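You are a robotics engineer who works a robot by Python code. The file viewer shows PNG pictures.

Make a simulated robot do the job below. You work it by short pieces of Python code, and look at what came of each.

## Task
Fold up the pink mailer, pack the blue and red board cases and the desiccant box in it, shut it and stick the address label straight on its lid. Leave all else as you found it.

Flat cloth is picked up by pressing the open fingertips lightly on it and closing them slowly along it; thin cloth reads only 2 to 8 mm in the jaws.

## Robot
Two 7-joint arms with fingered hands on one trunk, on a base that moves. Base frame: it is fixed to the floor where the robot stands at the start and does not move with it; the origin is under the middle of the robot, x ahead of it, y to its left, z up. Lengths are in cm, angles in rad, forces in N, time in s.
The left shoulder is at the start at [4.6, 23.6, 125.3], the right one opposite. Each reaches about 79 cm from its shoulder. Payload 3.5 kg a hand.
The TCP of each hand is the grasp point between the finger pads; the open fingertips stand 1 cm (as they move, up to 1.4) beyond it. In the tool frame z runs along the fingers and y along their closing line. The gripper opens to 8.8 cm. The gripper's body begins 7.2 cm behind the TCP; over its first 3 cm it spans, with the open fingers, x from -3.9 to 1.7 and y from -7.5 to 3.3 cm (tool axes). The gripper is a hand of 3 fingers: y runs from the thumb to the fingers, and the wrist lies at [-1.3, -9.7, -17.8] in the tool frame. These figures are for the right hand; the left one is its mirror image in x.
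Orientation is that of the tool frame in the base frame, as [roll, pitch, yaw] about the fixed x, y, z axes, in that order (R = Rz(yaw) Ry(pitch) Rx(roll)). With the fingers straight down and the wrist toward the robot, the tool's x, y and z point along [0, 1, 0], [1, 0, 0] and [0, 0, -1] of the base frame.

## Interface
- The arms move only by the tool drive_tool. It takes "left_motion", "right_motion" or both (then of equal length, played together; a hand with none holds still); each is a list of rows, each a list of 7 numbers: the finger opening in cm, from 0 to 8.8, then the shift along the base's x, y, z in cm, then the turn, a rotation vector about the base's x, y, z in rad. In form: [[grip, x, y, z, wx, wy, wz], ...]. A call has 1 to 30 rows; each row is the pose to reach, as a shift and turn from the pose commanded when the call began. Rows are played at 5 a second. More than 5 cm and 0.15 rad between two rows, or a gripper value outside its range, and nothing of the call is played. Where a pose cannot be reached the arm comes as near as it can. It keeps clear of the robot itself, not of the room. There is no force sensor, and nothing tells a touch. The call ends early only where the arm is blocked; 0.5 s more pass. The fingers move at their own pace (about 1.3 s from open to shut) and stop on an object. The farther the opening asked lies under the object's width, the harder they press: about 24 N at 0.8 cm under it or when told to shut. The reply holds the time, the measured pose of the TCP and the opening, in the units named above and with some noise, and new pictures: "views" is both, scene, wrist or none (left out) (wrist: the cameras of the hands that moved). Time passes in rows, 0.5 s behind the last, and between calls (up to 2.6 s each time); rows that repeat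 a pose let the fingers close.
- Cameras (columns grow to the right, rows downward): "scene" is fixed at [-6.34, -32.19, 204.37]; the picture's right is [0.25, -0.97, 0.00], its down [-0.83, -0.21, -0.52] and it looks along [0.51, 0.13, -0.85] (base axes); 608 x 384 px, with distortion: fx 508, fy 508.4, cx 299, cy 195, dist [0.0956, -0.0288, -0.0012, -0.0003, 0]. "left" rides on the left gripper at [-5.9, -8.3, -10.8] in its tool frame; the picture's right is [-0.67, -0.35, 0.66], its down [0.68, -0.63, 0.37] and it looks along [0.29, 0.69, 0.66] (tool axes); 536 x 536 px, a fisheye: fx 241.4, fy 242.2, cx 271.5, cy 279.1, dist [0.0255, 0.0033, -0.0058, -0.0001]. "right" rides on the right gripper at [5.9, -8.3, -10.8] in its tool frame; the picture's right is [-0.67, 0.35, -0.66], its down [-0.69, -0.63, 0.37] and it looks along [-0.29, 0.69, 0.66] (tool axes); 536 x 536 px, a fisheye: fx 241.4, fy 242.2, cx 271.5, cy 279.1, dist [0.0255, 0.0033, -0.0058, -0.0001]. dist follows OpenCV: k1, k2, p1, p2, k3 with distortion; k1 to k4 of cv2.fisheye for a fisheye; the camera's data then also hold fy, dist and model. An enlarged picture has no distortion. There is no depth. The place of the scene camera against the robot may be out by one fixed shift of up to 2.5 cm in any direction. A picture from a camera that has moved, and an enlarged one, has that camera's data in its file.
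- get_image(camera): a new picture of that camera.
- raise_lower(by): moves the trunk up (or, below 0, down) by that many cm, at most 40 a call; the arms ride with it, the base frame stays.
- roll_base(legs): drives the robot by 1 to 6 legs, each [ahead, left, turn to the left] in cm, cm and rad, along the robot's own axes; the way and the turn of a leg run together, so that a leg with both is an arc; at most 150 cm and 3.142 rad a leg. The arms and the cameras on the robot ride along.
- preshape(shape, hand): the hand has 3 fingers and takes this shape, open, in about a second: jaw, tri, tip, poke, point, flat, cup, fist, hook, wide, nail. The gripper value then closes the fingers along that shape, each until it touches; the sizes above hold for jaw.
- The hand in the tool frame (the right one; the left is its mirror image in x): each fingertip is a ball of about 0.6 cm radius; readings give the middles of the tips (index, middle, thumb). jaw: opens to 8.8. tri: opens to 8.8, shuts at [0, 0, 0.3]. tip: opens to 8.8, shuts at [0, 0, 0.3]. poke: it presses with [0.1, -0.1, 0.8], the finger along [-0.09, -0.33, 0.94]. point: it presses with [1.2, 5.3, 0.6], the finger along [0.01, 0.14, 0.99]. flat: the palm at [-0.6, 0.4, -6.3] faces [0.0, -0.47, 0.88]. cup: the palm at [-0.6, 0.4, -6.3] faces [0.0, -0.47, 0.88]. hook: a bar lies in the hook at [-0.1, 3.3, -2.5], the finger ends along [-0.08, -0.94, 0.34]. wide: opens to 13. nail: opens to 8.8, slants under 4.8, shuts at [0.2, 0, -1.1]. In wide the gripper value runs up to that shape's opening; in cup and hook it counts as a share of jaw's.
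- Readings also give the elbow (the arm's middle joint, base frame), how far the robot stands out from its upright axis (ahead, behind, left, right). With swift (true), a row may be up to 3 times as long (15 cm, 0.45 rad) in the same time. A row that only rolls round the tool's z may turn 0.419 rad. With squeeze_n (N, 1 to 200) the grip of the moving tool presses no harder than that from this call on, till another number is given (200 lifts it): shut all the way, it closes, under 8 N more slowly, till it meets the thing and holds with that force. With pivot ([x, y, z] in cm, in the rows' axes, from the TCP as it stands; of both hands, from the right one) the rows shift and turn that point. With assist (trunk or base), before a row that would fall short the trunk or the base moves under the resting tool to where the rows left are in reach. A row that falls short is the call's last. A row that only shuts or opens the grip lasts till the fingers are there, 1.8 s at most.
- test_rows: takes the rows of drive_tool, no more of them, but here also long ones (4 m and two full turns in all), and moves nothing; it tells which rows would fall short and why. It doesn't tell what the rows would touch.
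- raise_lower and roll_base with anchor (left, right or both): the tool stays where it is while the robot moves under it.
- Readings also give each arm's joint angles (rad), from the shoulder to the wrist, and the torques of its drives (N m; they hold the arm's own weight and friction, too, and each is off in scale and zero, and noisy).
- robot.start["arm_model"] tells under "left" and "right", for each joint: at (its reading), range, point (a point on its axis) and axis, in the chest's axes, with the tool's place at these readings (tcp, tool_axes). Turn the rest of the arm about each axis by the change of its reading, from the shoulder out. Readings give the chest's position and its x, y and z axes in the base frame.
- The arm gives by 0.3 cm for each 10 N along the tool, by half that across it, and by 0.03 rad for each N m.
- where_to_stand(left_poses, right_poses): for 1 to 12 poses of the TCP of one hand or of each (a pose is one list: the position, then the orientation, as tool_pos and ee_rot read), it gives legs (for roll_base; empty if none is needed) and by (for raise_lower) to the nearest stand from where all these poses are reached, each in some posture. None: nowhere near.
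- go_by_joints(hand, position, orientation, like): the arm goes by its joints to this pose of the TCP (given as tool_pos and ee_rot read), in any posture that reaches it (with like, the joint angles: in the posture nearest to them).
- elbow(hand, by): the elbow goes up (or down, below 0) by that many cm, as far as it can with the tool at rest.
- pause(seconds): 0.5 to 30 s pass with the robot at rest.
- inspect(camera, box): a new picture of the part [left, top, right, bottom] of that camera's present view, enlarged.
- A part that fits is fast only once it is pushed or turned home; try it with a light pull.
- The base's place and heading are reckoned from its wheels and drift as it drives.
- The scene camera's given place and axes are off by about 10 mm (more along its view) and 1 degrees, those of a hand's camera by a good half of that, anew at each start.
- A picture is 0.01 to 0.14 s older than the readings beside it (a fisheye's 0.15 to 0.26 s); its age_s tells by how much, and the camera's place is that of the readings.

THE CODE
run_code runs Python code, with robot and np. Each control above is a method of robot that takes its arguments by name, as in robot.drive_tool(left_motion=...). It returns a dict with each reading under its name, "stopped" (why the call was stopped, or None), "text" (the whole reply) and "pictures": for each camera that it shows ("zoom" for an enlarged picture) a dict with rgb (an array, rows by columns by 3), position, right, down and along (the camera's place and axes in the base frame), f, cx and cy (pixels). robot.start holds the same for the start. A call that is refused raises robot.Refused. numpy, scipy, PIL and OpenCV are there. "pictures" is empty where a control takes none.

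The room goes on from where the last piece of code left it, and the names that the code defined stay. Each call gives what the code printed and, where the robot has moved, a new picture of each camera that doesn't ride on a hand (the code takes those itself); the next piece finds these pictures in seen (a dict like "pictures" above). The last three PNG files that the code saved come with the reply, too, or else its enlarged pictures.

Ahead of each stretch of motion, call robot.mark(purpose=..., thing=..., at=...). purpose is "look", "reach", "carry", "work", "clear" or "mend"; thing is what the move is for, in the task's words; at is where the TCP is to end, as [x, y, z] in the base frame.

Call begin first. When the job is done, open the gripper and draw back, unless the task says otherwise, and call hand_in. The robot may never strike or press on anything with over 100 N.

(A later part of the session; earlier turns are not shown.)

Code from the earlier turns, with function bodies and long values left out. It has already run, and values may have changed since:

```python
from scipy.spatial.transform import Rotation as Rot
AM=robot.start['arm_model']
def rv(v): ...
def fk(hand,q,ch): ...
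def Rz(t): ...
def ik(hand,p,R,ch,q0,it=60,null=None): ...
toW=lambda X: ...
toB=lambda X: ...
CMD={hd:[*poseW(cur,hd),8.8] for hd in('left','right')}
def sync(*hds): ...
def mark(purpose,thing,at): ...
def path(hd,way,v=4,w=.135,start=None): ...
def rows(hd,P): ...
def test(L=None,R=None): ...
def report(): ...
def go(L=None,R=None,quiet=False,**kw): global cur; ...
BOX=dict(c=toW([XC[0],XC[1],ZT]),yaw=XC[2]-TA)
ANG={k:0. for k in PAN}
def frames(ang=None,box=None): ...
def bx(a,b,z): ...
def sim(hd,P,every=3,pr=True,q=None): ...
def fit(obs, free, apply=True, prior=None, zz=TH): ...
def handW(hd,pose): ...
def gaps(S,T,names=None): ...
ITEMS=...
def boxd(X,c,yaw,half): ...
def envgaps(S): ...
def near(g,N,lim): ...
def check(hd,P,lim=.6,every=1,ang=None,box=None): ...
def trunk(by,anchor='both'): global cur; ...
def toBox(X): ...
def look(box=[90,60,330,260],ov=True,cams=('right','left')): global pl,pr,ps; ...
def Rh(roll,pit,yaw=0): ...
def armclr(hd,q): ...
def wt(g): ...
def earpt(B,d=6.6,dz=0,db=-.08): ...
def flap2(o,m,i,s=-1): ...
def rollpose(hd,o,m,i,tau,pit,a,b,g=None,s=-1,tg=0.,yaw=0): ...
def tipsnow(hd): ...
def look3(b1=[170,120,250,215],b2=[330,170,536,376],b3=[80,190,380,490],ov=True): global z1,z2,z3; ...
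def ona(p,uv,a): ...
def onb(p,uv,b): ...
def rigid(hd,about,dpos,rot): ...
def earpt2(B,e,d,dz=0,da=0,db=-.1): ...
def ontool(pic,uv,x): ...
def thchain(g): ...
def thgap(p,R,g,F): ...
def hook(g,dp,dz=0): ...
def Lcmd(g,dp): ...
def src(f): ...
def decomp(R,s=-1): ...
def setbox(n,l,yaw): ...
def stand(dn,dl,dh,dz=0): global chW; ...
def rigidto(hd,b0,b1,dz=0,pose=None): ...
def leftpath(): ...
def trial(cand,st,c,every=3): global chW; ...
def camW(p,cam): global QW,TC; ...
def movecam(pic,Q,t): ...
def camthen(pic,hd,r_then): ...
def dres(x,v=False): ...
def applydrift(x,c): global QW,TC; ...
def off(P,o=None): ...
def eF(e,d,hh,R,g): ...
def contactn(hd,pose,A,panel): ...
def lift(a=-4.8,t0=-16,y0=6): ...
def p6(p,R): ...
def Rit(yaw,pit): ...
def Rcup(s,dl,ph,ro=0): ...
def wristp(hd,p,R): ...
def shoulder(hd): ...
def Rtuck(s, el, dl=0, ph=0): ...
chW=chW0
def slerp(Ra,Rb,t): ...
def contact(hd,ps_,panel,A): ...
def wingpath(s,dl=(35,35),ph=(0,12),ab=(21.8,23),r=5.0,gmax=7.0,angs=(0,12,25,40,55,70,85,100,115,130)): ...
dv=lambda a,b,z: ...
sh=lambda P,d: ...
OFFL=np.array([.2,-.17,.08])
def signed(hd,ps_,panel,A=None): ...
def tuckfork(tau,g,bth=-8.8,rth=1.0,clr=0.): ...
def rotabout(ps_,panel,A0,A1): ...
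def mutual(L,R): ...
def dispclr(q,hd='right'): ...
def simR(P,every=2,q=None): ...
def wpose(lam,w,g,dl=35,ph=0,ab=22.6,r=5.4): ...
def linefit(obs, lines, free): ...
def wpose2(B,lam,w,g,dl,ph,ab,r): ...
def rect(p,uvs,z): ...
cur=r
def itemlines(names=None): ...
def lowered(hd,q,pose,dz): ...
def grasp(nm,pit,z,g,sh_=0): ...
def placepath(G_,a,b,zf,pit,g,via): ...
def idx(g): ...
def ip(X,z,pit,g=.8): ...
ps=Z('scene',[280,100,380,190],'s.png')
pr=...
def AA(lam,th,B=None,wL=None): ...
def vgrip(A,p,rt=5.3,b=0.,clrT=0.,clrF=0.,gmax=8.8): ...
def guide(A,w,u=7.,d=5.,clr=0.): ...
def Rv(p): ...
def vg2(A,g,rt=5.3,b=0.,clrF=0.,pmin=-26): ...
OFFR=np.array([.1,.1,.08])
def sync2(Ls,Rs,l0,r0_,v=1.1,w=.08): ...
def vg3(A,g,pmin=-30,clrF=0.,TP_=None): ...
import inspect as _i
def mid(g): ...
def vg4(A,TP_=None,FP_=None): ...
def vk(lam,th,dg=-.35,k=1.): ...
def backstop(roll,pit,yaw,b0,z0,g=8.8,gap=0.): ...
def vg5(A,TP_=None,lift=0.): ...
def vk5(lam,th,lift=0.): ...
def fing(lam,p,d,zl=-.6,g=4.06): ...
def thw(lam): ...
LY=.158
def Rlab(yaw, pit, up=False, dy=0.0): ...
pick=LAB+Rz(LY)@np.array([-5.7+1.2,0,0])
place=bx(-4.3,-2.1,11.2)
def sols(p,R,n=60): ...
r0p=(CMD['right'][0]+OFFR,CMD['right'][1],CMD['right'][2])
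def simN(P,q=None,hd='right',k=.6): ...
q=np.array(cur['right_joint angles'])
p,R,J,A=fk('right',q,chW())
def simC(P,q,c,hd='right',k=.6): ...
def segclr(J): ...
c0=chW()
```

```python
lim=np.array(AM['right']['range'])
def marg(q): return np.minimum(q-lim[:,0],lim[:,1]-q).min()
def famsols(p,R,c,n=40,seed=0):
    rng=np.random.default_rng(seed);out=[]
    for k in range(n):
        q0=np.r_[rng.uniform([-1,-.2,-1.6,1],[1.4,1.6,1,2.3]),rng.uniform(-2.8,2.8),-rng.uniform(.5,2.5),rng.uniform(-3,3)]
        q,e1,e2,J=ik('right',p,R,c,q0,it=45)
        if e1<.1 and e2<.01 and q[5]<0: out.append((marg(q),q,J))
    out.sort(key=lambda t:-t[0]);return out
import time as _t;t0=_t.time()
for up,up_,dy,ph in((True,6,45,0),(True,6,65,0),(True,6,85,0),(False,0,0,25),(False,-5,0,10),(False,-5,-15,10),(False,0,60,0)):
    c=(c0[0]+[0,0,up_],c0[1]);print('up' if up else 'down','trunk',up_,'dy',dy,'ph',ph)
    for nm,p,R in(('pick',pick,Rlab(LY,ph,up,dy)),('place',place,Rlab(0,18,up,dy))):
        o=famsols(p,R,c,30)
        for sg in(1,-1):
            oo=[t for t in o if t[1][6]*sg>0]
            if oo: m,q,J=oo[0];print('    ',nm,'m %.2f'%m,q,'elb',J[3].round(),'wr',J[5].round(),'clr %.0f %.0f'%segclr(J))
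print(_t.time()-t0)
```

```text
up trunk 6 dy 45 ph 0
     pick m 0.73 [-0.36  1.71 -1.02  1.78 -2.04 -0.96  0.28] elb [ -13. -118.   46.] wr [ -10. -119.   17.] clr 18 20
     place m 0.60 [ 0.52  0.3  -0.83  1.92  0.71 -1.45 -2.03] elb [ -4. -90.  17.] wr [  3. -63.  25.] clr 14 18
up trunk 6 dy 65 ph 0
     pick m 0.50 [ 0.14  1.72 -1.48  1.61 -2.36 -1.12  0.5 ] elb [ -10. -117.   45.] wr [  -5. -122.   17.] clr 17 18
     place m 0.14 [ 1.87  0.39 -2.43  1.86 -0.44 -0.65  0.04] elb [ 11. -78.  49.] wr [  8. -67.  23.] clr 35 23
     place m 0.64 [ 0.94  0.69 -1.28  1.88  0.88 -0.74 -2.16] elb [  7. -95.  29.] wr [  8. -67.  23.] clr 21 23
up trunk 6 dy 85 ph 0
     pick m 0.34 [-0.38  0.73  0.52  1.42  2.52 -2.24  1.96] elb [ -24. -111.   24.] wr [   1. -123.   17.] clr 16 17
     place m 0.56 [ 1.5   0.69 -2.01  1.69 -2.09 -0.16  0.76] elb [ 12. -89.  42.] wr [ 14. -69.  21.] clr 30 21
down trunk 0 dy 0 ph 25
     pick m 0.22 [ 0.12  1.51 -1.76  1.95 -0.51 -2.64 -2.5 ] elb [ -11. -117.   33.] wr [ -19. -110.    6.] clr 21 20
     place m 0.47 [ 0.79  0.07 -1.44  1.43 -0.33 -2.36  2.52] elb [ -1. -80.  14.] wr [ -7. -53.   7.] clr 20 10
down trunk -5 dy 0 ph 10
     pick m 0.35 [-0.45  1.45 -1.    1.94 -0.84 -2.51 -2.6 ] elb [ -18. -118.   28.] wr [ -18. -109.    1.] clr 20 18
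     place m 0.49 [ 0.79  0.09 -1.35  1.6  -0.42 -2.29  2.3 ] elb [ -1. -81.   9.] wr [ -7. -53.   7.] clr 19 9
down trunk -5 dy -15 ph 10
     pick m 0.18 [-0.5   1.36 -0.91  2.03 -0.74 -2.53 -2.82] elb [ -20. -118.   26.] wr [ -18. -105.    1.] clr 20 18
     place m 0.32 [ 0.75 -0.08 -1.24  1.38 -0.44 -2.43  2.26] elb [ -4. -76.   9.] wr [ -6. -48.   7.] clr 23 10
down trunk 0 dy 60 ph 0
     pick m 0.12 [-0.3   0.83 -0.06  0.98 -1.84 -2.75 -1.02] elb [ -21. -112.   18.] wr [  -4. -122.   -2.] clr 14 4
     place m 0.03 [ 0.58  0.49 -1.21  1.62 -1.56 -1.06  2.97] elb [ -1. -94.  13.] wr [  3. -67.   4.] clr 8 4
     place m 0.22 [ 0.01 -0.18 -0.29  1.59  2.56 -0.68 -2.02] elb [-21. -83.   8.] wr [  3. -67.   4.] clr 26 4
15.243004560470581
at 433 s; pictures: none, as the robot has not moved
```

```python
DY=32
Rp=Rlab(LY,0,True,DY);Rq=Rlab(0,17,True,DY);pre=pick-Rz(LY)@np.array([4.,0,0])
def swiv(p,R,q0,j=1,vals=()):
    out=[];q=np.array(q0,float)
    for v in vals:
        nul=lambda q_,P_,A:np.eye(7)[j]*(v-q_[j])*1.5
        q,e1,e2,J=ik('right',p,R,c0,q,it=70,null=nul);out.append(q);print('   ',q,'e %.1f'%e1,'elb',J[3].round(),'wr',J[5].round())
    return out
print('pre');qq=swiv(pre,Rp,[-.6,1.7,-.8,2.1,-1.5,-1,0],1,(1.8,1.65,1.5,1.35,1.2,1.0,.8))
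print('pick');qp=swiv(pick,Rp,[-.6,1.7,-.8,2.1,-1.5,-1,0],1,(1.8,1.65,1.5,1.35,1.2,1.0,.8))
P2=path('right',[(pick+[0,0,4],Rp,0),(np.array([10,-92,11.5]),Rp,0),(np.array([16,-78,11.5]),slerp(Rp,Rq,.2),0),(np.array([15,-64,13.5]),slerp(Rp,Rq,.6),0),(place+[0,0,2.5],Rq,0),(place,Rq,0)],v=4.5,start=(pick,Rp,0))
for q0 in(qp[1],qp[3]):
    o2=simC(P2,q0,c0);print('carry')
    for t in o2[::2]+o2[-1:]: print('    ',t[0],'elb',t[3][3].round(),'wr',t[3][5].round(),'e %.1f'%t[1],'clr %.0f %.0f'%segclr(t[3]))
```

```text
pre
    [-0.78  1.92 -0.86  2.06 -1.55 -1.22  0.08] e 0.0 elb [ -12. -117.   45.] wr [ -17. -116.   17.]
    [-0.81  1.92 -0.82  2.06 -1.55 -1.22  0.08] e 0.0 elb [ -12. -117.   45.] wr [ -17. -116.   17.]
    [-0.88  1.92 -0.75  2.06 -1.55 -1.22  0.08] e 0.0 elb [ -12. -117.   45.] wr [ -17. -116.   17.]
    [-1.01  1.92 -0.62  2.05 -1.55 -1.21  0.08] e 0.0 elb [ -12. -117.   45.] wr [ -17. -116.   17.]
    [-1.15  1.91 -0.47  2.04 -1.55 -1.21  0.08] e 0.0 elb [ -12. -117.   45.] wr [ -17. -116.   17.]
    [-1.15  1.91 -0.47  2.04 -1.55 -1.21  0.08] e 0.0 elb [ -12. -117.   45.] wr [ -17. -116.   17.]
    [-1.15  1.91 -0.47  2.04 -1.55 -1.21  0.08] e 0.0 elb [ -12. -117.   45.] wr [ -17. -116.   17.]
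pick
    [-0.66  1.95 -0.85  2.06 -1.55 -1.11  0.11] e 0.0 elb [ -11. -116.   46.] wr [ -13. -116.   17.]
    [-0.63  1.94 -0.88  2.07 -1.56 -1.11  0.11] e 0.0 elb [ -11. -116.   46.] wr [ -13. -116.   17.]
    [-0.59  1.94 -0.93  2.07 -1.56 -1.11  0.11] e 0.0 elb [ -11. -116.   46.] wr [ -13. -116.   17.]
    [-0.54  1.94 -0.98  2.07 -1.56 -1.11  0.11] e 0.0 elb [ -11. -116.   46.] wr [ -13. -116.   17.]
    [-0.48  1.94 -1.03  2.07 -1.57 -1.1   0.11] e 0.0 elb [ -11. -116.   46.] wr [ -13. -116.   17.]
    [-0.43  1.94 -1.09  2.07 -1.57 -1.1   0.11] e 0.0 elb [ -11. -116.   46.] wr [ -13. -116.   17.]
    [-0.37  1.94 -1.15  2.07 -1.58 -1.1   0.11] e 0.0 elb [ -11. -116.   46.] wr [ -13. -116.   17.]
carry
     [-0.61  2.12 -0.99  2.16 -1.47 -1.26  0.17] elb [  -8. -114.   49.] wr [ -13. -116.   21.] e 0.0 clr 22 25
     [-0.45  2.1  -0.88  2.31 -1.36 -0.96 -0.05] elb [  -8. -114.   50.] wr [  -9. -109.   21.] e 0.0 clr 18 23
     [-0.31  1.96 -0.7   2.39 -1.04 -0.63 -0.49] elb [  -9. -116.   46.] wr [  -4. -103.   21.] e 0.0 clr 15 22
     [-0.01  1.68 -0.71  2.45 -0.13 -0.56 -1.41] elb [  -9. -117.   39.] wr [ -1. -95.  22.] e 0.0 clr 15 22
     [ 0.39  1.42 -0.91  2.43  0.36 -0.84 -1.69] elb [  -5. -114.   32.] wr [  2. -88.  22.] e 0.0 clr 18 22
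     [ 0.59  1.15 -0.97  2.44  0.62 -1.24 -1.63] elb [  -0. -109.   26.] wr [  2. -81.  24.] e 0.0 clr 18 24
     [ 0.75  0.87 -1.01  2.37  0.81 -1.58 -1.49] elb [   4. -102.   23.] wr [  2. -73.  26.] e 0.0 clr 15 23
     [ 0.91  0.55 -1.06  2.18  0.95 -1.82 -1.31] elb [  6. -92.  21.] wr [  1. -64.  27.] e 0.0 clr 15 21
     [ 0.95  0.42 -1.12  2.01  0.91 -1.78 -1.27] elb [  6. -87.  20.] wr [  1. -60.  25.] e 0.0 clr 17 20
     [ 0.95  0.42 -1.12  2.01  0.91 -1.78 -1.27] elb [  6. -87.  20.] wr [  1. -60.  25.] e 0.0 clr 17 20
carry
     [-0.53  2.11 -1.06  2.16 -1.49 -1.24  0.17] elb [  -9. -114.   49.] wr [ -13. -116.   21.] e 0.0 clr 22 25
     [-0.38  2.09 -0.94  2.32 -1.37 -0.95 -0.06] elb [  -9. -114.   49.] wr [  -9. -109.   21.] e 0.0 clr 18 23
     [-0.25  1.96 -0.76  2.4  -1.04 -0.63 -0.49] elb [  -9. -116.   46.] wr [  -4. -103.   21.] e 0.0 clr 15 22
     [ 0.03  1.69 -0.75  2.46 -0.15 -0.56 -1.39] elb [  -9. -117.   39.] wr [ -1. -95.  22.] e 0.0 clr 15 22
     [ 0.4   1.43 -0.93  2.43  0.35 -0.84 -1.68] elb [  -5. -114.   32.] wr [  2. -88.  22.] e 0.0 clr 18 22
     [ 0.6   1.16 -0.99  2.44  0.62 -1.24 -1.62] elb [   0. -109.   27.] wr [  2. -81.  24.] e 0.0 clr 18 24
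     [ 0.76  0.88 -1.02  2.37  0.81 -1.57 -1.48] elb [   4. -102.   23.] wr [  2. -73.  26.] e 0.0 clr 15 23
     [ 0.92  0.56 -1.07  2.18  0.95 -1.81 -1.3 ] elb [  7. -92.  21.] wr [  1. -64.  27.] e 0.0 clr 15 21
     [ 0.96  0.42 -1.13  2.01  0.92 -1.78 -1.26] elb [  7. -87.  20.] wr [  1. -60.  25.] e 0.0 clr 17 20
     [ 0.96  0.42 -1.13  2.01  0.92 -1.78 -1.26] elb [  7. -87.  20.] wr [  1. -60.  25.] e 0.0 clr 17 20
at 433 s; pictures: none, as the robot has not moved
```

```python
def swz(p,R,q0,z,hd='right'):
    def nul(q_,P_,A):
        g=np.r_[np.cross(A[:3],P_[3]-P_[:3])[:,2],np.zeros(4)];return g*(z-P_[3][2])*.004
    return ik(hd,p,R,c0,q0,it=120,null=nul)
for z in(46,43,40,37):
    q,e1,e2,J=swz(pre,Rp,qq[0],z);print(z,q,'%.1f'%e1,J[3].round())
qpre=swz(pre,Rp,qq[0],43)[0];qn=np.array(cur['right_joint angles'])
ANG.update(AA(91.3,88,93));T=frames()
for t in np.linspace(0,1,11):
    q=qn+(qpre-qn)*t;p,R,J,A=fk('right',q,c0);S,N=handW('right',(p,R,4.));print('%.1f'%t,p.round(1),'elb',J[3].round(),'wr',J[5].round(),near(gaps(S,T),N,4),near(envgaps(S),N,4))
```

```text
46 [-0.78  1.92 -0.86  2.06 -1.55 -1.22  0.08] 0.0 [ -12. -117.   45.]
43 [-0.77  1.92 -0.87  2.06 -1.55 -1.22  0.08] 0.0 [ -12. -117.   45.]
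40 [-0.76  1.92 -0.88  2.07 -1.55 -1.22  0.08] 0.0 [ -12. -117.   45.]
37 [-0.75  1.92 -0.89  2.07 -1.55 -1.22  0.08] 0.0 [ -12. -117.   45.]
0.0 [ 10.1 -49.1   9.4] elb [  5. -87.  19.] wr [  0. -60.  24.] F/thumb 1.4 lid/middle 0.5 tuck/thumb 2.1 
0.1 [ 15.2 -57.9   4.5] elb [  3. -94.  17.] wr [  3. -65.  19.] base/thumb 2.9 F/thumb 1.2 lid/thumb -0.9 tuck/thumb 0.5 eBR/middle 1.2 eFR/thenar 1.0 wR/middle -0.2 oR/middle 0.6 mR/middle 0.0 iR/middle 0.0 table/thumb 3.1 red/index 2.9
0.2 [ 18.  -68.    0.4] elb [  -0. -100.   16.] wr [  3. -72.  14.] F/cam 2.6 lid/cam 3.6 tuck/cam 3.9 eFR/cam 2.7 oR/cam 2.7 mR/cam 3.1 iR/cam 3.4 table/thumb -1.3
0.3 [ 18.6 -78.5  -2.1] elb [  -4. -105.   17.] wr [  2. -78.  10.]  table/thumb -3.5
0.4 [ 17.6 -88.3  -2.7] elb [  -8. -110.   20.] wr [  0. -85.   7.]  table/thumb -3.7
0.5 [ 15.5 -96.5  -1.5] elb [ -11. -114.   23.] wr [ -3. -92.   6.]  table/thumb -2.5 disp/thumb -0.0
0.6 [  12.8 -102.4    0.8] elb [ -14. -116.   28.] wr [ -6. -99.   6.]  table/index -1.2 disp/thenar -3.6
0.7 [   9.9 -105.8    3.4] elb [ -15. -118.   32.] wr [ -10. -105.    8.]  table/index -0.8 disp/thumb -3.4
0.8 [   6.5 -107.     5.5] elb [ -15. -118.   37.] wr [ -13. -109.   10.]  table/index 0.2 disp/middle -4.3
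0.9 [   2.4 -106.7    6.8] elb [ -14. -118.   42.] wr [ -15. -113.   13.]  table/index 2.2 disp/index -0.2
1.0 [  -2.8 -105.7    7.4] elb [ -12. -117.   45.] wr [ -17. -116.   17.]
at 433 s; pictures: none, as the robot has not moved
```

```python
def swcurve(p,R,q0,n=14,step=.16,sg=-1):
    q=np.array(q0,float);out=[];L0=np.array(AM['right']['range']).copy()
    AM['right']['range']=[[-9,9] if i>=4 else list(r) for i,r in enumerate(L0)]
    try:
        q,e1,e2,J=ik('right',p,R,c0,q,it=80);prev=None
        for k in range(n*4):
            pp,RR,P_,A=fk('right',q,c0);Jm=np.r_[np.cross(A,pp-P_).T,20*A.T];nv=np.linalg.svd(Jm)[2][-1]
            if prev is None: nv*=np.sign(nv[1])*sg
            elif nv@prev<0: nv=-nv
            prev=nv;q,e1,e2,J=ik('right',p,R,c0,q+nv*step/2,it=30)
            if k%4==3: out.append((q.copy(),J,e1))
    finally: AM['right']['range']=L0.tolist()
    return out
for dy in(32,18,5):
    print('dy',dy);R_=Rlab(LY,0,True,dy)
    for q,J,e in swcurve(pre,R_,[-.85,1.75,-.6,2.1,-1.5,-1.1,0],n=9): print('   ',q,'elb',J[3].round(),'e %.1f'%e)
```

```text
dy 32
    [-1.21  1.91 -0.41  2.04 -1.55 -1.21  0.08] elb [ -12. -117.   45.] e 0.0
    [-1.21  1.91 -0.42  2.04 -1.55 -1.2   0.08] elb [ -12. -117.   45.] e 0.0
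    [-1.21  1.91 -0.42  2.04 -1.55 -1.2   0.08] elb [ -12. -117.   45.] e 0.0
    [-1.21  1.91 -0.42  2.04 -1.55 -1.2   0.08] elb [ -12. -117.   45.] e 0.0
    [-1.21  1.91 -0.42  2.04 -1.55 -1.2   0.08] elb [ -12. -117.   45.] e 0.0
    [-1.21  1.91 -0.42  2.04 -1.55 -1.2   0.08] elb [ -12. -117.   45.] e 0.0
    [-1.21  1.91 -0.42  2.04 -1.55 -1.2   0.08] elb [ -12. -117.   45.] e 0.0
    [-1.21  1.91 -0.42  2.04 -1.55 -1.2   0.08] elb [ -12. -117.   45.] e 0.0
    [-1.21  1.91 -0.42  2.04 -1.55 -1.2   0.08] elb [ -12. -117.   45.] e 0.0
dy 18
    [-1.15  1.86 -0.48  2.17 -1.28 -1.23 -0.05] elb [ -13. -117.   45.] e 0.0
    [-1.15  1.86 -0.48  2.17 -1.28 -1.23 -0.05] elb [ -13. -117.   45.] e 0.0
    [-1.15  1.86 -0.48  2.17 -1.28 -1.23 -0.05] elb [ -13. -117.   45.] e 0.0
    [-1.15  1.86 -0.48  2.17 -1.28 -1.23 -0.05] elb [ -13. -117.   45.] e 0.0
    [-1.15  1.86 -0.48  2.17 -1.28 -1.23 -0.05] elb [ -13. -117.   45.] e 0.0
    [-1.15  1.86 -0.48  2.17 -1.28 -1.23 -0.05] elb [ -13. -117.   45.] e 0.0
    [-1.15  1.86 -0.48  2.17 -1.28 -1.23 -0.05] elb [ -13. -117.   45.] e 0.0
    [-1.15  1.86 -0.48  2.17 -1.28 -1.23 -0.05] elb [ -13. -117.   45.] e 0.0
    [-1.15  1.86 -0.48  2.17 -1.28 -1.23 -0.05] elb [ -13. -117.   45.] e 0.0
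dy 5
    [-1.15  1.76 -0.45  2.28 -1.04 -1.24 -0.18] elb [ -16. -118.   44.] e 0.0
    [-1.15  1.76 -0.45  2.28 -1.04 -1.24 -0.18] elb [ -16. -118.   44.] e 0.0
    [-1.15  1.76 -0.45  2.28 -1.04 -1.24 -0.18] elb [ -16. -118.   44.] e 0.0
    [-1.15  1.76 -0.45  2.28 -1.04 -1.24 -0.18] elb [ -16. -118.   44.] e 0.0
    [-1.15  1.76 -0.45  2.28 -1.04 -1.24 -0.18] elb [ -16. -118.   44.] e 0.0
    [-1.15  1.76 -0.45  2.28 -1.04 -1.24 -0.18] elb [ -16. -118.   44.] e 0.0
    [-1.15  1.76 -0.45  2.28 -1.04 -1.24 -0.18] elb [ -16. -118.   44.] e 0.0
    [-1.15  1.76 -0.45  2.28 -1.04 -1.24 -0.18] elb [ -16. -118.   44.] e 0.0
    [-1.15  1.76 -0.45  2.28 -1.04 -1.24 -0.18] elb [ -16. -118.   44.] e 0.0
at 433 s; pictures: none, as the robot has not moved
```

```python
def mkpath(c,qn,s0,dy,zw=(34,33,29,23)):
    Rp=Rlab(LY,0,True,dy);pre=pick-Rz(LY)@np.array([5.3,0,0])
    qp,e1,e2,J=ik('right',pre,Rp,c,[-.6,1.3,-.5,1.9,-1.2,-.9,-.2],it=120)
    w0=wristp('right',s0[0],s0[1]);w1=wristp('right',pre,Rp)
    from scipy.interpolate import PchipInterpolator as PI
    Wp=PI([0,.25,.5,.72,.88,1],[w0,[3,-73,zw[0]],[3,-88,zw[1]],[-7,-101,zw[2]],[w1[0]+1.2,w1[1]+2.5,zw[3]],w1])
    ts=np.linspace(0,1,400);PP=[]
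    for t in ts:
        u=min(1,t/.88);R=fk('right',qn+(qp-qn)*u,c)[1]
        R=rv(Rot.from_matrix(s0[1]@fk('right',qn,c)[1].T).as_rotvec()*(1-u))@R
        PP.append((Wp(t)-R@np.array([-1.3,-9.7,-17.8]),R,s0[2]+(3.2-s0[2])*min(1,t*8)))
    cum=np.r_[0,np.cumsum([max(np.linalg.norm(b[0]-a[0])/4.2,np.linalg.norm(Rot.from_matrix(b[1]@a[1].T).as_rotvec())/.143) for a,b in zip(PP,PP[1:])])]
    n=int(np.ceil(cum[-1]));P=[PP[min(399,np.searchsorted(cum,cum[-1]*k/n-1e-9))] for k in range(1,n+1)];P[-1]=(pre,Rp,3.2)
    return P,qp,J
for up_,dy in((11,15),(11,25),(8,15)):
    c=(c0[0]+[-1,0,up_],c0[1]);s0=(r0p[0]+[0,0,up_],r0p[1],4.06);qn_=ik('right',s0[0],s0[1],c,cur['right_joint angles'])[0]
    P,qp,J=mkpath(c,qn_,s0,dy);print(up_,dy,len(P),qp,J[3].round())
    o=simC(P,qn_,c);Rp=P[-1][1];Rq=Rlab(0,17,True,dy)
    P2=path('right',[(pick,Rp,0),(pick+[0,0,4],Rp,0),(np.array([8,-92,11.5]),Rp,0),(np.array([13,-78,12]),slerp(Rp,Rq,.3),0),(np.array([13,-64,13.5]),slerp(Rp,Rq,.7),0),(place+[0,0,2.5],Rq,0),(place,Rq,0)],v=4.5,start=P[-1]);o2=simC(P2,o[-1][0],c)
    for x,t in list(zip(P,o))[::3]+list(zip(P2,o2))[::3]:
        S,N=handW('right',x);print('    ',t[0],'elb',t[3][3].round(),x[0].round(),'e %.1f'%t[1],near(gaps(S,T,['lid','F','mR']),N,2),near(envgaps(S),N,2))
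```

```text
11 15 30 [-0.71  1.38 -0.72  1.87 -1.54 -0.87 -0.17] [ -23. -119.   45.]
     [ 0.87  0.49 -1.09  2.03  0.64 -1.77  2.37] elb [  4. -90.  30.] [ 13. -53.  20.] e 0.0  
     [ 0.79  0.73 -1.05  2.18  0.58 -1.86  2.07] elb [  4. -98.  32.] [ 17. -64.  21.] e 0.0  
     [ 0.75  0.97 -1.08  2.29  0.52 -1.88  1.79] elb [   3. -104.   35.] [ 19. -74.  21.] e 0.0  
     [ 0.75  1.22 -1.16  2.36  0.41 -1.79  1.49] elb [   1. -109.   41.] [ 20. -82.  23.] e 0.0  
     [ 0.76  1.43 -1.27  2.38  0.25 -1.63  1.17] elb [  -1. -112.   45.] [ 21. -89.  24.] e 0.0  
     [ 0.72  1.6  -1.37  2.39  0.04 -1.46  0.85] elb [  -4. -114.   49.] [ 20. -94.  25.] e 0.0  
     [ 0.6   1.73 -1.46  2.42 -0.26 -1.36  0.59] elb [  -7. -116.   52.] [ 17. -98.  24.] e 0.0  
     [ 0.43  1.81 -1.54  2.4  -0.57 -1.29  0.36] elb [  -9. -116.   53.] [  12. -100.   22.] e 0.0  
     [ 0.2   1.81 -1.62  2.33 -0.89 -1.32  0.16] elb [ -11. -117.   53.] [   5. -102.   19.] e 0.0  
     [ 0.03  1.71 -1.66  2.17 -1.11 -1.3  -0.13] elb [ -12. -118.   50.] [  -2. -103.   14.] e 0.0  
     [ 0.    1.54 -1.58  1.89 -1.17 -1.21 -0.1 ] elb [ -13. -118.   45.] [  -1. -106.    7.] e 0.0  
     [ 0.06  1.65 -1.49  2.1  -1.06 -1.07 -0.28] elb [ -12. -117.   48.] [   3. -102.   11.] e 0.0  disp/index 1.8
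     [ 0.21  1.49 -1.38  2.23 -0.63 -1.01 -0.75] elb [ -10. -116.   43.] [  8. -92.  12.] e 0.0  
     [ 0.41  1.22 -1.31  2.27 -0.06 -1.2  -1.11] elb [  -5. -112.   37.] [ 12. -82.  12.] e 0.0  
     [ 0.55  0.86 -1.23  2.2   0.34 -1.54 -1.2 ] elb [  -2. -104.   30.] [ 13. -71.  13.] e 0.0  
     [ 0.66  0.46 -1.15  1.98  0.59 -1.82 -1.18] elb [ -0. -92.  25.] [ 13. -60.  14.] e 0.0  
     [ 0.79  0.19 -1.17  1.62  0.62 -1.77 -1.16] elb [ -0. -83.  26.] [ 13. -51.  11.] e 0.0 lid/index 1.2 F/middle 1.1 
11 25 31 [-0.66  1.44 -0.78  1.79 -1.78 -0.87 -0.  ] [ -22. -119.   45.]
     [ 0.87  0.48 -1.09  2.03  0.63 -1.78  2.38] elb [  4. -90.  30.] [ 13. -53.  20.] e 0.0  
     [ 0.78  0.71 -1.04  2.17  0.54 -1.88  2.1 ] elb [  3. -97.  31.] [ 17. -64.  21.] e 0.0  
     [ 0.74  0.94 -1.05  2.28  0.46 -1.9   1.82] elb [   2. -103.   34.] [ 20. -73.  23.] e 0.0  
     [ 0.74  1.18 -1.13  2.35  0.35 -1.83  1.53] elb [   1. -108.   39.] [ 21. -81.  24.] e 0.0  
     [ 0.75  1.39 -1.25  2.38  0.18 -1.68  1.23] elb [  -1. -112.   44.] [ 22. -87.  26.] e 0.0  
     [ 0.75  1.56 -1.36  2.38 -0.04 -1.49  0.91] elb [  -3. -114.   48.] [ 22. -92.  27.] e 0.0  
     [ 0.65  1.69 -1.45  2.42 -0.31 -1.38  0.64] elb [  -6. -115.   51.] [ 19. -95.  26.] e 0.0  
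     [ 0.49  1.79 -1.53  2.42 -0.63 -1.29  0.41] elb [  -9. -116.   53.] [ 14. -97.  24.] e 0.0  
     [ 0.29  1.84 -1.6   2.34 -0.99 -1.24  0.22] elb [ -11. -117.   54.] [   8. -100.   21.] e 0.0  
     [ 0.08  1.78 -1.65  2.15 -1.28 -1.24  0.02] elb [ -12. -117.   52.] [  -0. -103.   16.] e 0.0  
     [-0.03  1.55 -1.62  1.8  -1.4  -1.22 -0.01] elb [ -14. -118.   45.] [  -4. -106.    7.] e 0.0  
     [ 0.01  1.56 -1.58  1.81 -1.41 -1.14 -0.01] elb [ -13. -118.   45.] [  -1. -106.    7.] e 0.0  
     [ 0.07  1.68 -1.49  2.02 -1.34 -0.97 -0.16] elb [ -12. -117.   49.] [   3. -102.   11.] e 0.0  disp/index 1.7
     [ 0.21  1.55 -1.38  2.17 -0.9  -0.8  -0.69] elb [ -10. -117.   45.] [  8. -92.  12.] e 0.0  disp/index 1.6
     [ 0.45  1.31 -1.36  2.24 -0.22 -0.93 -1.17] elb [  -5. -113.   39.] [ 12. -82.  12.] e 0.0  
     [ 0.62  0.99 -1.33  2.22  0.26 -1.27 -1.3 ] elb [  -0. -106.   33.] [ 13. -71.  13.] e 0.0  
     [ 0.75  0.61 -1.25  2.03  0.57 -1.57 -1.27] elb [  2. -95.  29.] [ 13. -60.  14.] e 0.0  
     [ 0.84  0.32 -1.26  1.71  0.62 -1.55 -1.26] elb [  2. -86.  27.] [ 13. -51.  11.] e 0.0 lid/index 1.1 F/index 1.0 
8 15 30 [-0.81  1.48 -0.66  1.97 -1.48 -0.91 -0.18] [ -22. -119.   45.]
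     [ 0.88  0.49 -1.07  2.05  0.68 -1.8   2.38] elb [  5. -90.  27.] [ 12. -53.  18.] e 0.0  
     [ 0.8   0.72 -0.99  2.22  0.7  -1.96  2.09] elb [  4. -98.  29.] [ 17. -64.  20.] e 0.0  
     [ 0.77  0.98 -1.    2.35  0.67 -1.98  1.8 ] elb [   3. -104.   33.] [ 19. -74.  21.] e 0.0  
     [ 0.76  1.25 -1.08  2.42  0.57 -1.87  1.48] elb [   1. -109.   39.] [ 20. -83.  22.] e 0.0  
     [ 0.76  1.48 -1.18  2.44  0.39 -1.67  1.14] elb [  -2. -113.   44.] [ 21. -90.  24.] e 0.0  
     [ 0.71  1.67 -1.27  2.45  0.16 -1.47  0.79] elb [  -5. -115.   48.] [ 20. -95.  24.] e 0.0  
     [ 0.57  1.82 -1.36  2.49 -0.15 -1.34  0.55] elb [  -8. -116.   51.] [ 17. -98.  24.] e 0.0  
     [ 0.38  1.91 -1.44  2.48 -0.51 -1.27  0.34] elb [ -10. -116.   53.] [  12. -101.   22.] e 0.0  
     [ 0.14  1.92 -1.54  2.41 -0.88 -1.3   0.16] elb [ -12. -116.   53.] [   5. -103.   19.] e 0.0  
     [-0.05  1.82 -1.59  2.26 -1.13 -1.3  -0.12] elb [ -13. -117.   50.] [  -2. -103.   14.] e 0.0  
     [-0.05  1.64 -1.53  2.   -1.18 -1.2  -0.11] elb [ -13. -118.   45.] [  -1. -106.    7.] e 0.0  
     [ 0.01  1.75 -1.44  2.2  -1.06 -1.07 -0.27] elb [ -12. -117.   48.] [   3. -102.   11.] e 0.0  disp/index 1.8
     [ 0.18  1.58 -1.32  2.33 -0.59 -1.   -0.78] elb [ -10. -117.   43.] [  8. -92.  12.] e 0.0  
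     [ 0.4   1.27 -1.25  2.37  0.02 -1.24 -1.15] elb [  -6. -113.   35.] [ 12. -82.  12.] e 0.0  
     [ 0.56  0.88 -1.17  2.29  0.44 -1.63 -1.21] elb [  -1. -104.   27.] [ 13. -71.  13.] e 0.0  
     [ 0.69  0.46 -1.1   2.05  0.69 -1.94 -1.15] elb [  0. -92.  23.] [ 13. -60.  14.] e 0.0  
     [ 0.82  0.21 -1.14  1.7   0.71 -1.88 -1.12] elb [  1. -83.  23.] [ 13. -51.  11.] e 0.0 lid/index 1.2 F/middle 1.1
at 433 s; pictures: none, as the robot has not moved
```

```python
print('left tips',toBox(tipsnow('left')).round(1))
mark('clear','pink mailer',r0p[0]+[0,0,12])
trunk(12);report();print(shoulder('right').round(1),shoulder('left').round(1))
look(box=[160,70,340,220],ov=False)
```

```text
left tips [[ 8.5  7.5  6. ]
 [ 9.8  8.1  5.8]
 [ 2.  14.7  5.6]]
t 434.6 None [-31.35 -66.98  46.67] 2.2006990032210223
  left W [ 23.07 -38.11   5.94] err [ 0.18 -0.33 -0.05] [-0.2 -0.1  0.1] open 8.22 elb [ -9. -32.  32.] 
     q [0.948, 0.328, -0.471, 0.538, 1.77, -1.276, -0.733] tq [15.3, 4.56, 1.27, 3.34, 0.29, 0.08, 0.03]
  right W [ 10.47 -49.15   9.1 ] err [0.01 0.1  0.13] [-0.1 -0.1 -0.1] open 4.07 elb [  2. -88.  27.] 
     q [0.82, 0.374, -1.309, 1.728, 0.435, -1.419, 2.491] tq [7.63, 1.2, 3.63, 2.77, 0.32, -0.02, -0.15]
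  left W [ 23.07 -38.11   5.94] err [ 0.18 -0.33 -0.05] [-0.2 -0.1  0.1] open 8.22 elb [ -9. -32.  32.] 
     q [0.948, 0.328, -0.471, 0.538, 1.77, -1.276, -0.733] tq [15.3, 4.56, 1.27, 3.34, 0.29, 0.08, 0.03]
  right W [ 10.47 -49.15   9.1 ] err [0.01 0.1  0.13] [-0.1 -0.1 -0.1] open 4.07 elb [  2. -88.  27.] 
     q [0.82, 0.374, -1.309, 1.728, 0.435, -1.419, 2.491] tq [7.63, 1.2, 3.63, 2.77, 0.32, -0.02, -0.15]
[-20.2 -88.5  47.2] [-32.3 -42.4  47.3]
at 435 s; pictures: scene, r.png, s.png, l.png
```

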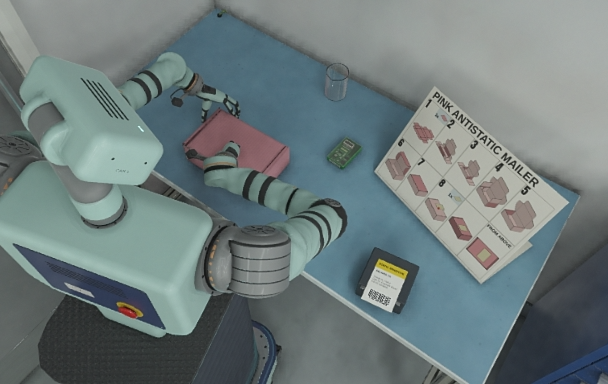

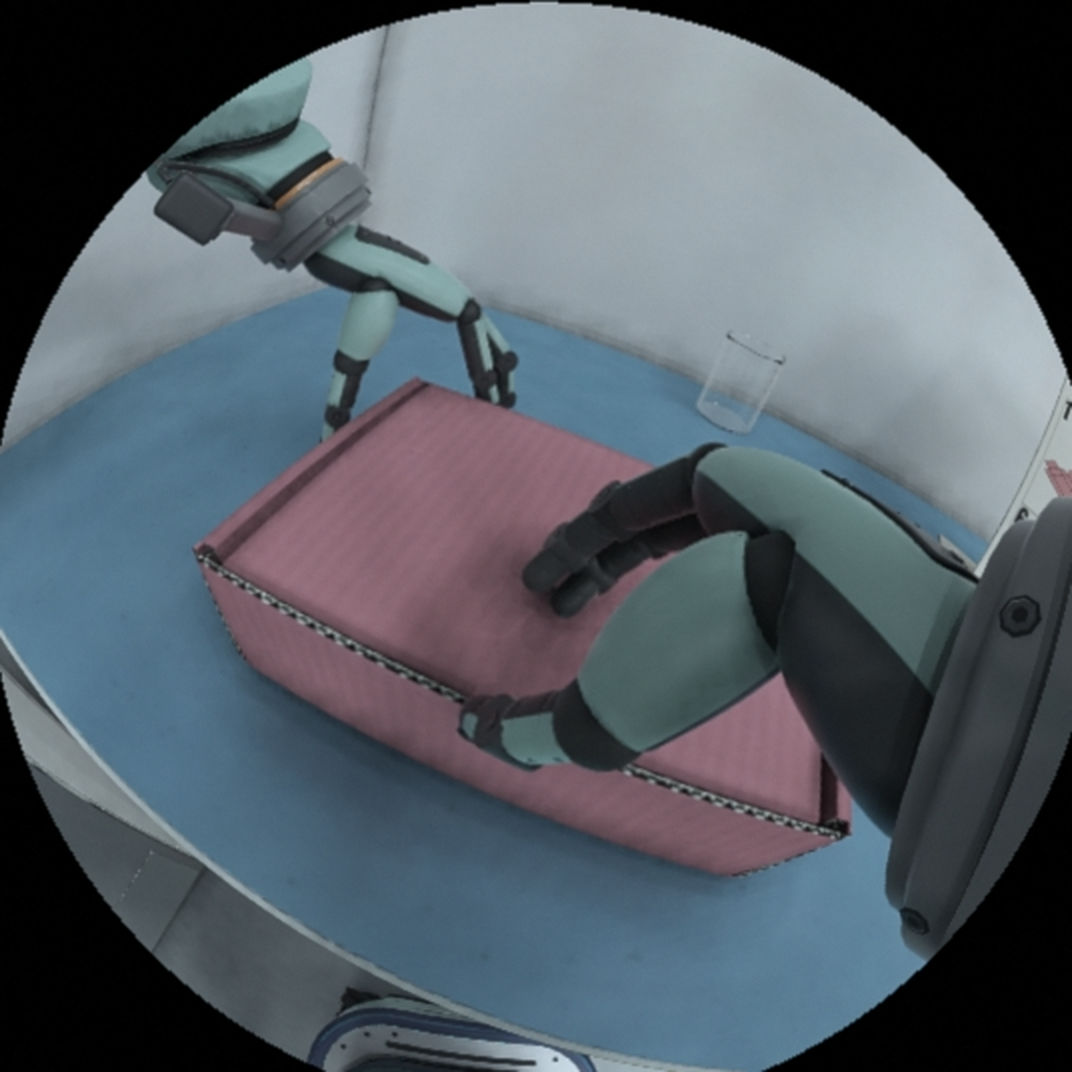

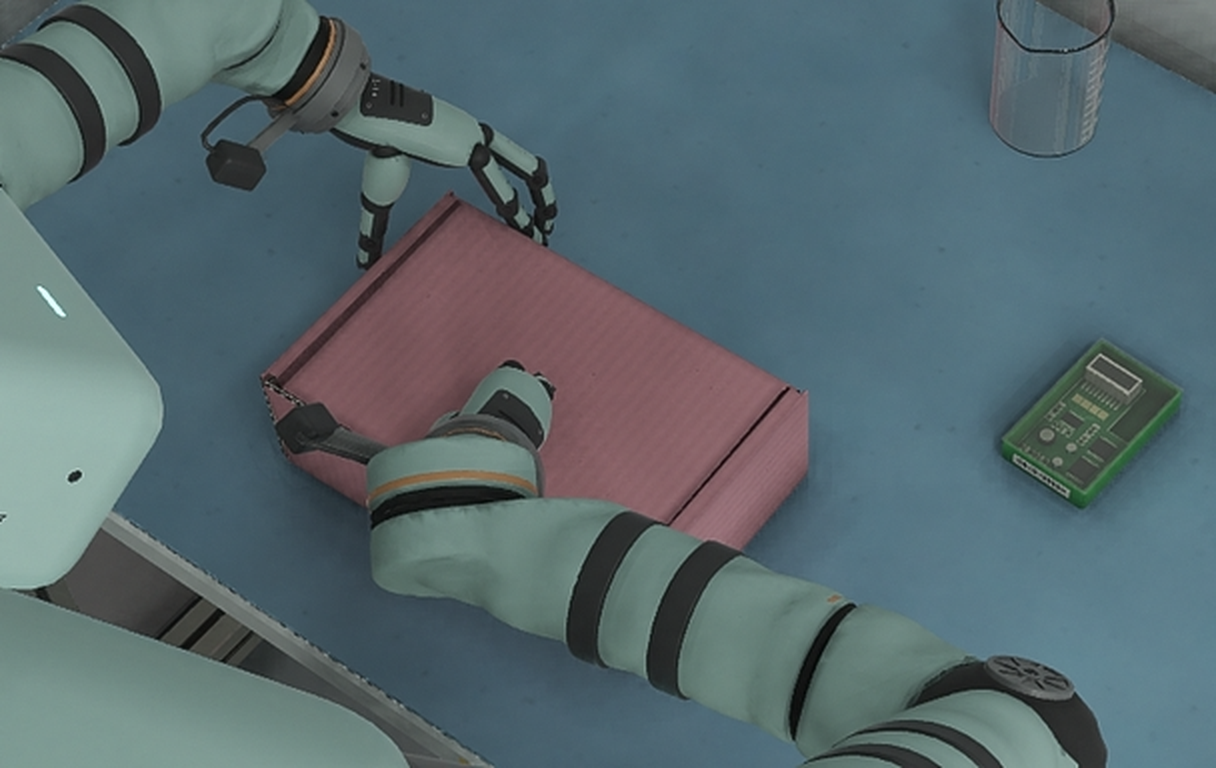

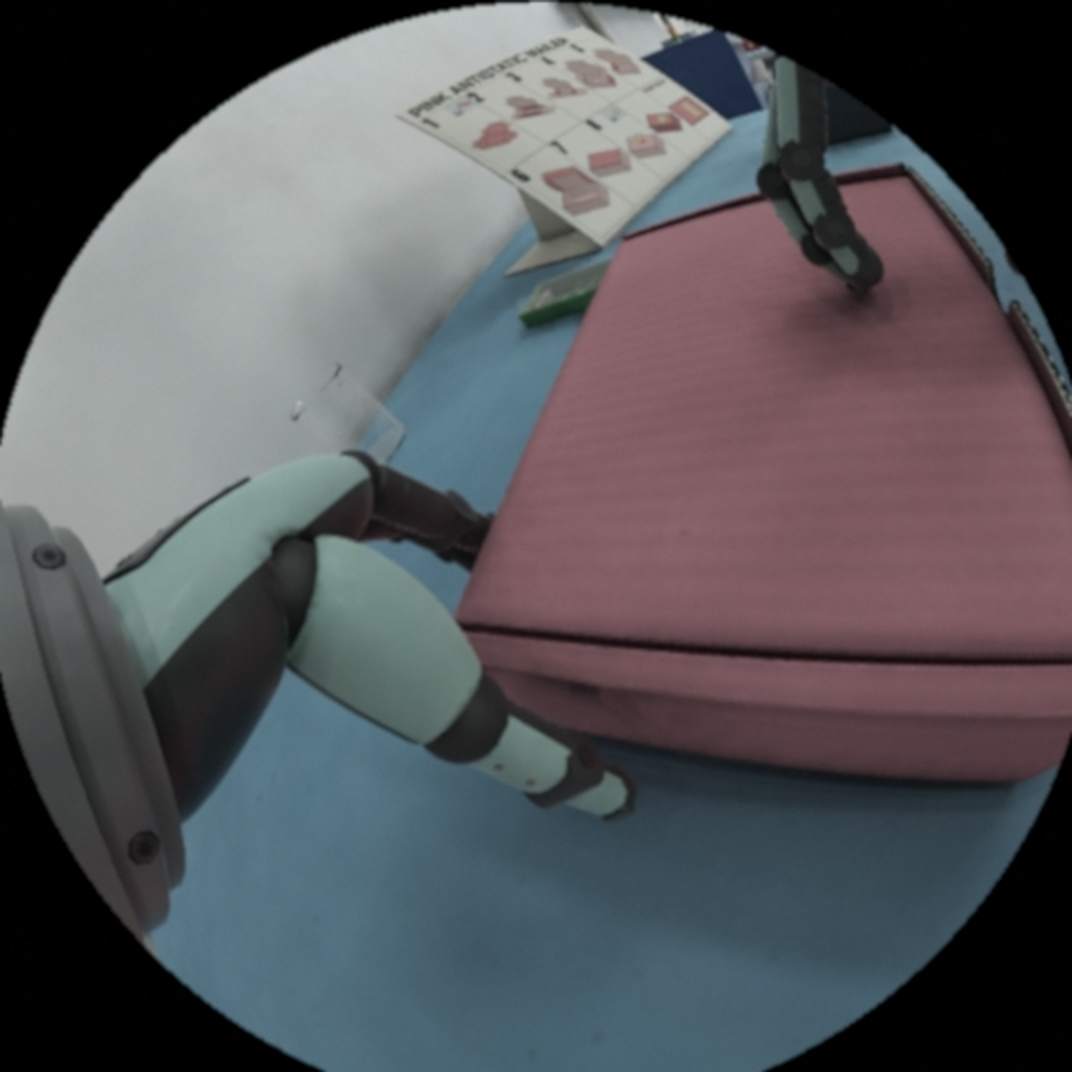

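```python
print(cur['text'][-420:]);c0=chW()
obs=[(ps,(803,391),'B',15.9,-12.28,0),(ps,(451,191),'B',15.9,12.28,0),(ps,(266,379),'F',-15.8,12.28,.1),(pr,(199,558),'F',-15.8,12.28,0),(pr,(247,662),'base',-8.25,12.4,0),(pr,(843,835),'F',-15.8,-12.28,0),(pr,(730,876),'base',-8.25,-12.4,0),(pr,(418,380),'B',15.9,12.28,0)]
fit(obs,['n','l','yaw','F','B']);ANG['lid']=181.3-ANG['B'];T=frames()
DY=15;Rp=Rlab(LY,0,True,DY);pre=pick-Rz(LY)@np.array([5.3,0,0])
r0p=(CMD['right'][0]+OFFR,CMD['right'][1],CMD['right'][2]);l0=(CMD['left'][0]+OFFL,CMD['left'][1],CMD['left'][2]);qn=np.array(cur['right_joint angles'])
from scipy.interpolate import PchipInterpolator as PI
def resample(PP,v=4.2,w=.143):
    cum=np.r_[0,np.cumsum([max(np.linalg.norm(b[0]-a[0])/v,np.linalg.norm(Rot.from_matrix(b[1]@a[1].T).as_rotvec())/w) for a,b in zip(PP,PP[1:])])]
    n=int(np.ceil(cum[-1]));return [PP[min(len(PP)-1,np.searchsorted(cum,cum[-1]*k/n-1e-9))] for k in range(1,n+1)]
qp=ik('right',pre,Rp,c0,[-.6,1.3,-.5,1.9,-1.2,-.9,-.2],it=120)[0]
w0=wristp('right',r0p[0],r0p[1]);w1=wristp('right',pre,Rp)
Wp=PI([0,.07,.27,.5,.72,.88,1],[w0,w0+[0,-1,5],[2,-72,29],[2,-88,29],[-7,-101,27],[w1[0]+1.,w1[1]+2.5,22],w1])
PP=[]
for t in np.linspace(0,1,600):
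    u=np.clip((t-.03)/.85,0,1);R=fk('right',qn+(qp-qn)*u,c0)[1];R=rv(Rot.from_matrix(r0p[1]@fk('right',qn,c0)[1].T).as_rotvec()*(1-u))@R
    PP.append((Wp(t)-R@np.array([-1.3,-9.7,-17.8]),R,4.06 if t<.1 else 3.2))
Rr=resample(PP);Rr[-1]=(pre,Rp,3.2);print(len(Rr))
o=simC(Rr,qn,c0)
for x,t in list(zip(Rr,o))[::2]:
    S,N=handW('right',x);print('    ',t[0],'elb',t[3][3].round(),x[0].round(),'e %.1f'%t[1],near(gaps(S,T,['lid','F','mR']),N,3),near(envgaps(S),N,3))
RL=Rh(22,2,-88)
Ll=path('left',[(l0[0]+dv(.2,.2,5.5),slerp(l0[1],RL,.08),8.8,2.8),(bx(4.3,8,13.5),RL,4.5,2.5)],w=.12,start=l0);print(len(Ll));check('left',Ll,lim=1.2)
qs=sim('left',off(Ll),every=3);print([armclr('left',q)[:11] for q in qs[::2]]);print(mutual(Ll,Rr))
test(L=off(Ll),R=off(Rr,OFFR))
```

```text
nt angles: [0.82, 0.374, -1.309, 1.728, 0.435, -1.419, 2.491]
right_joint torques: [7.63, 1.2, 3.63, 2.77, 0.32, -0.02, -0.15]
right_elbow: [46.55, -25.27, 106.96]
trunk travel left (down, up): [-34.1, 11.4]
robot x, y, heading: [24.45, 6.94, -0.116]
stands out: [63.4, 25.6, 34.9, 34.5]
chest position: [22.96, 6.91, 126.67]
chest axes: [[0.9927, -0.1147, -0.0384], [0.1148, 0.9934, -0.0002], [0.0382, -0.0042, 0.9993]]
{'n': 17.3, 'l': -49.1, 'yaw': 1.2, 'F': 88.2, 'B': 94.5}
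res [0.14 0.2  0.14 0.16 0.   0.07 0.01 0.08]
30
     [ 0.8   0.4  -1.2   1.83  0.51 -1.53  2.4 ] elb [  2. -89.  27.] [ 11. -50.  13.] e 0.0  
     [ 0.77  0.49 -1.16  1.95  0.51 -1.67  2.19] elb [  2. -92.  28.] [ 13. -55.  15.] e 0.0  
     [ 0.74  0.67 -1.16  2.07  0.49 -1.71  1.98] elb [  3. -97.  29.] [ 15. -62.  15.] e 0.0  
     [ 0.73  0.84 -1.19  2.16  0.46 -1.72  1.79] elb [   2. -102.   32.] [ 17. -69.  15.] e 0.0  
     [ 0.73  1.01 -1.25  2.24  0.42 -1.7   1.6 ] elb [   1. -106.   35.] [ 17. -76.  16.] e 0.0  
     [ 0.74  1.19 -1.32  2.29  0.34 -1.62  1.4 ] elb [   0. -109.   39.] [ 18. -82.  17.] e 0.0  
     [ 0.75  1.34 -1.39  2.32  0.24 -1.52  1.18] elb [  -1. -112.   42.] [ 19. -87.  18.] e 0.0  
     [ 0.75  1.46 -1.45  2.32  0.12 -1.41  0.95] elb [  -3. -113.   45.] [ 19. -91.  19.] e 0.0  
     [ 0.72  1.56 -1.51  2.35 -0.02 -1.33  0.74] elb [  -5. -115.   47.] [ 18. -94.  19.] e 0.0  
     [ 0.64  1.66 -1.56  2.38 -0.2  -1.27  0.55] elb [  -7. -116.   48.] [ 16. -97.  19.] e 0.0  
     [ 0.55  1.74 -1.6   2.39 -0.39 -1.22  0.38] elb [  -9. -117.   50.] [ 13. -99.  19.] e 0.0  
     [ 0.43  1.79 -1.62  2.38 -0.6  -1.18  0.22] elb [ -11. -117.   51.] [  10. -101.   19.] e 0.0  
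     [ 0.26  1.81 -1.67  2.35 -0.84 -1.21  0.1 ] elb [ -12. -118.   51.] [   5. -102.   17.] e 0.0  
     [ 0.1   1.77 -1.7   2.27 -1.02 -1.26 -0.05] elb [ -13. -118.   50.] [  -0. -103.   14.] e 0.0  
     [ 0.    1.7  -1.69  2.13 -1.14 -1.25 -0.17] elb [ -14. -118.   48.] [  -4. -104.   11.] e 0.0  
9
   left 0 B/index 1.1 lid/index 1.1 
  2 [ 0.91  0.43 -0.49  0.86  1.78 -1.39 -0.64] err 0.0 0.00 elb [-10. -29.  31.] wr [ 18. -28.  29.]
  5 [ 0.84  0.45 -0.48  1.03  1.77 -1.41 -0.88] err 0.0 0.00 elb [-12. -28.  30.] wr [ 17. -29.  29.]
  8 [ 0.79  0.46 -0.48  1.17  1.76 -1.45 -1.14] err 0.0 0.00 elb [-13. -28.  29.] wr [ 15. -31.  30.]
['handle 18.8', 'handle 16.9', 'handle 16.2', 'handle 15.6', 'handle 15.2']
[13.4 13.9 14.5 16.  18.  20.2 22.2 24.  25.9 28.4 30.8 33.1 35.3 37.4 39.3 41.2 42.8 44.4 46.1 47.7 49.6 51.4 53.2 55.1 56.8 58.3 59.8 60.9 62.6 64.7]
test 30 ['every row is in reach']
at 435 s; pictures: scene
```

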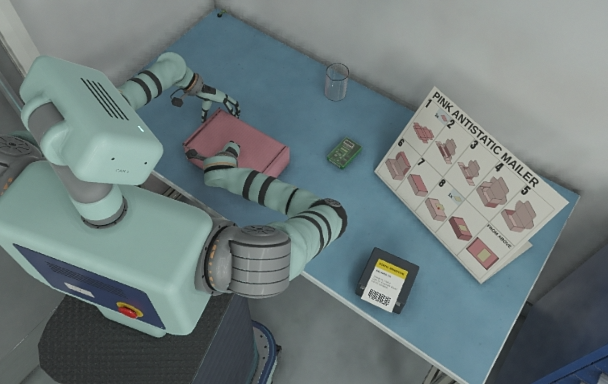

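```python
Rq=Rlab(BOX['yaw'],17,True,DY);place=bx(-4.4,-2.1,11.0)
P2=path('right',[(pick,Rp,0),(pick+[0,0,4],Rp,0),(np.array([8,-92,11.5]),Rp,0),(np.array([13,-78,12]),slerp(Rp,Rq,.3),0),(np.array([13,-64,13.5]),slerp(Rp,Rq,.7),0),(place+[0,0,2.5],Rq,0),(place,Rq,0)],v=4.5,start=Rr[-1])
if test(R=off(Rr+P2,OFFR)):
    mark('reach','address label',pre)
    ok=go(L=off(Ll),R=off(Rr,OFFR))
    look(box=[160,70,340,220],ov=False)
```

```text
test 49 ['every row is in reach']
  msg ["left joints allow a turn about the tool's z of: [3.316, -1.745]", "right joints allow a turn about the tool's z of: [1.92, -4.014]"]
t 441.7
  left W [ 21.25 -41.31  13.36] err [ 0.01 -0.43 -0.06] [ 0.   0.1 -0.2] open 4.4 elb [-13. -28.  29.] 
     q [0.782, 0.463, -0.475, 1.187, 1.761, -1.454, -1.133] tq [14.14, 4.26, 2.76, 3.73, 0.38, 0.21, -0.07]
  right W [  -4.35 -106.22    7.42] err [-0.14 -0.19  0.1 ] [-0.  -0.1 -0.1] open 3.17 elb [ -11. -118.   44.] 
     q [0.337, 1.541, -2.145, 1.963, -1.038, -1.459, -0.031] tq [-0.21, 14.41, -1.45, 1.55, -0.11, -0.42, -0.23]
at 442 s; pictures: scene, r.png, s.png, l.png
```

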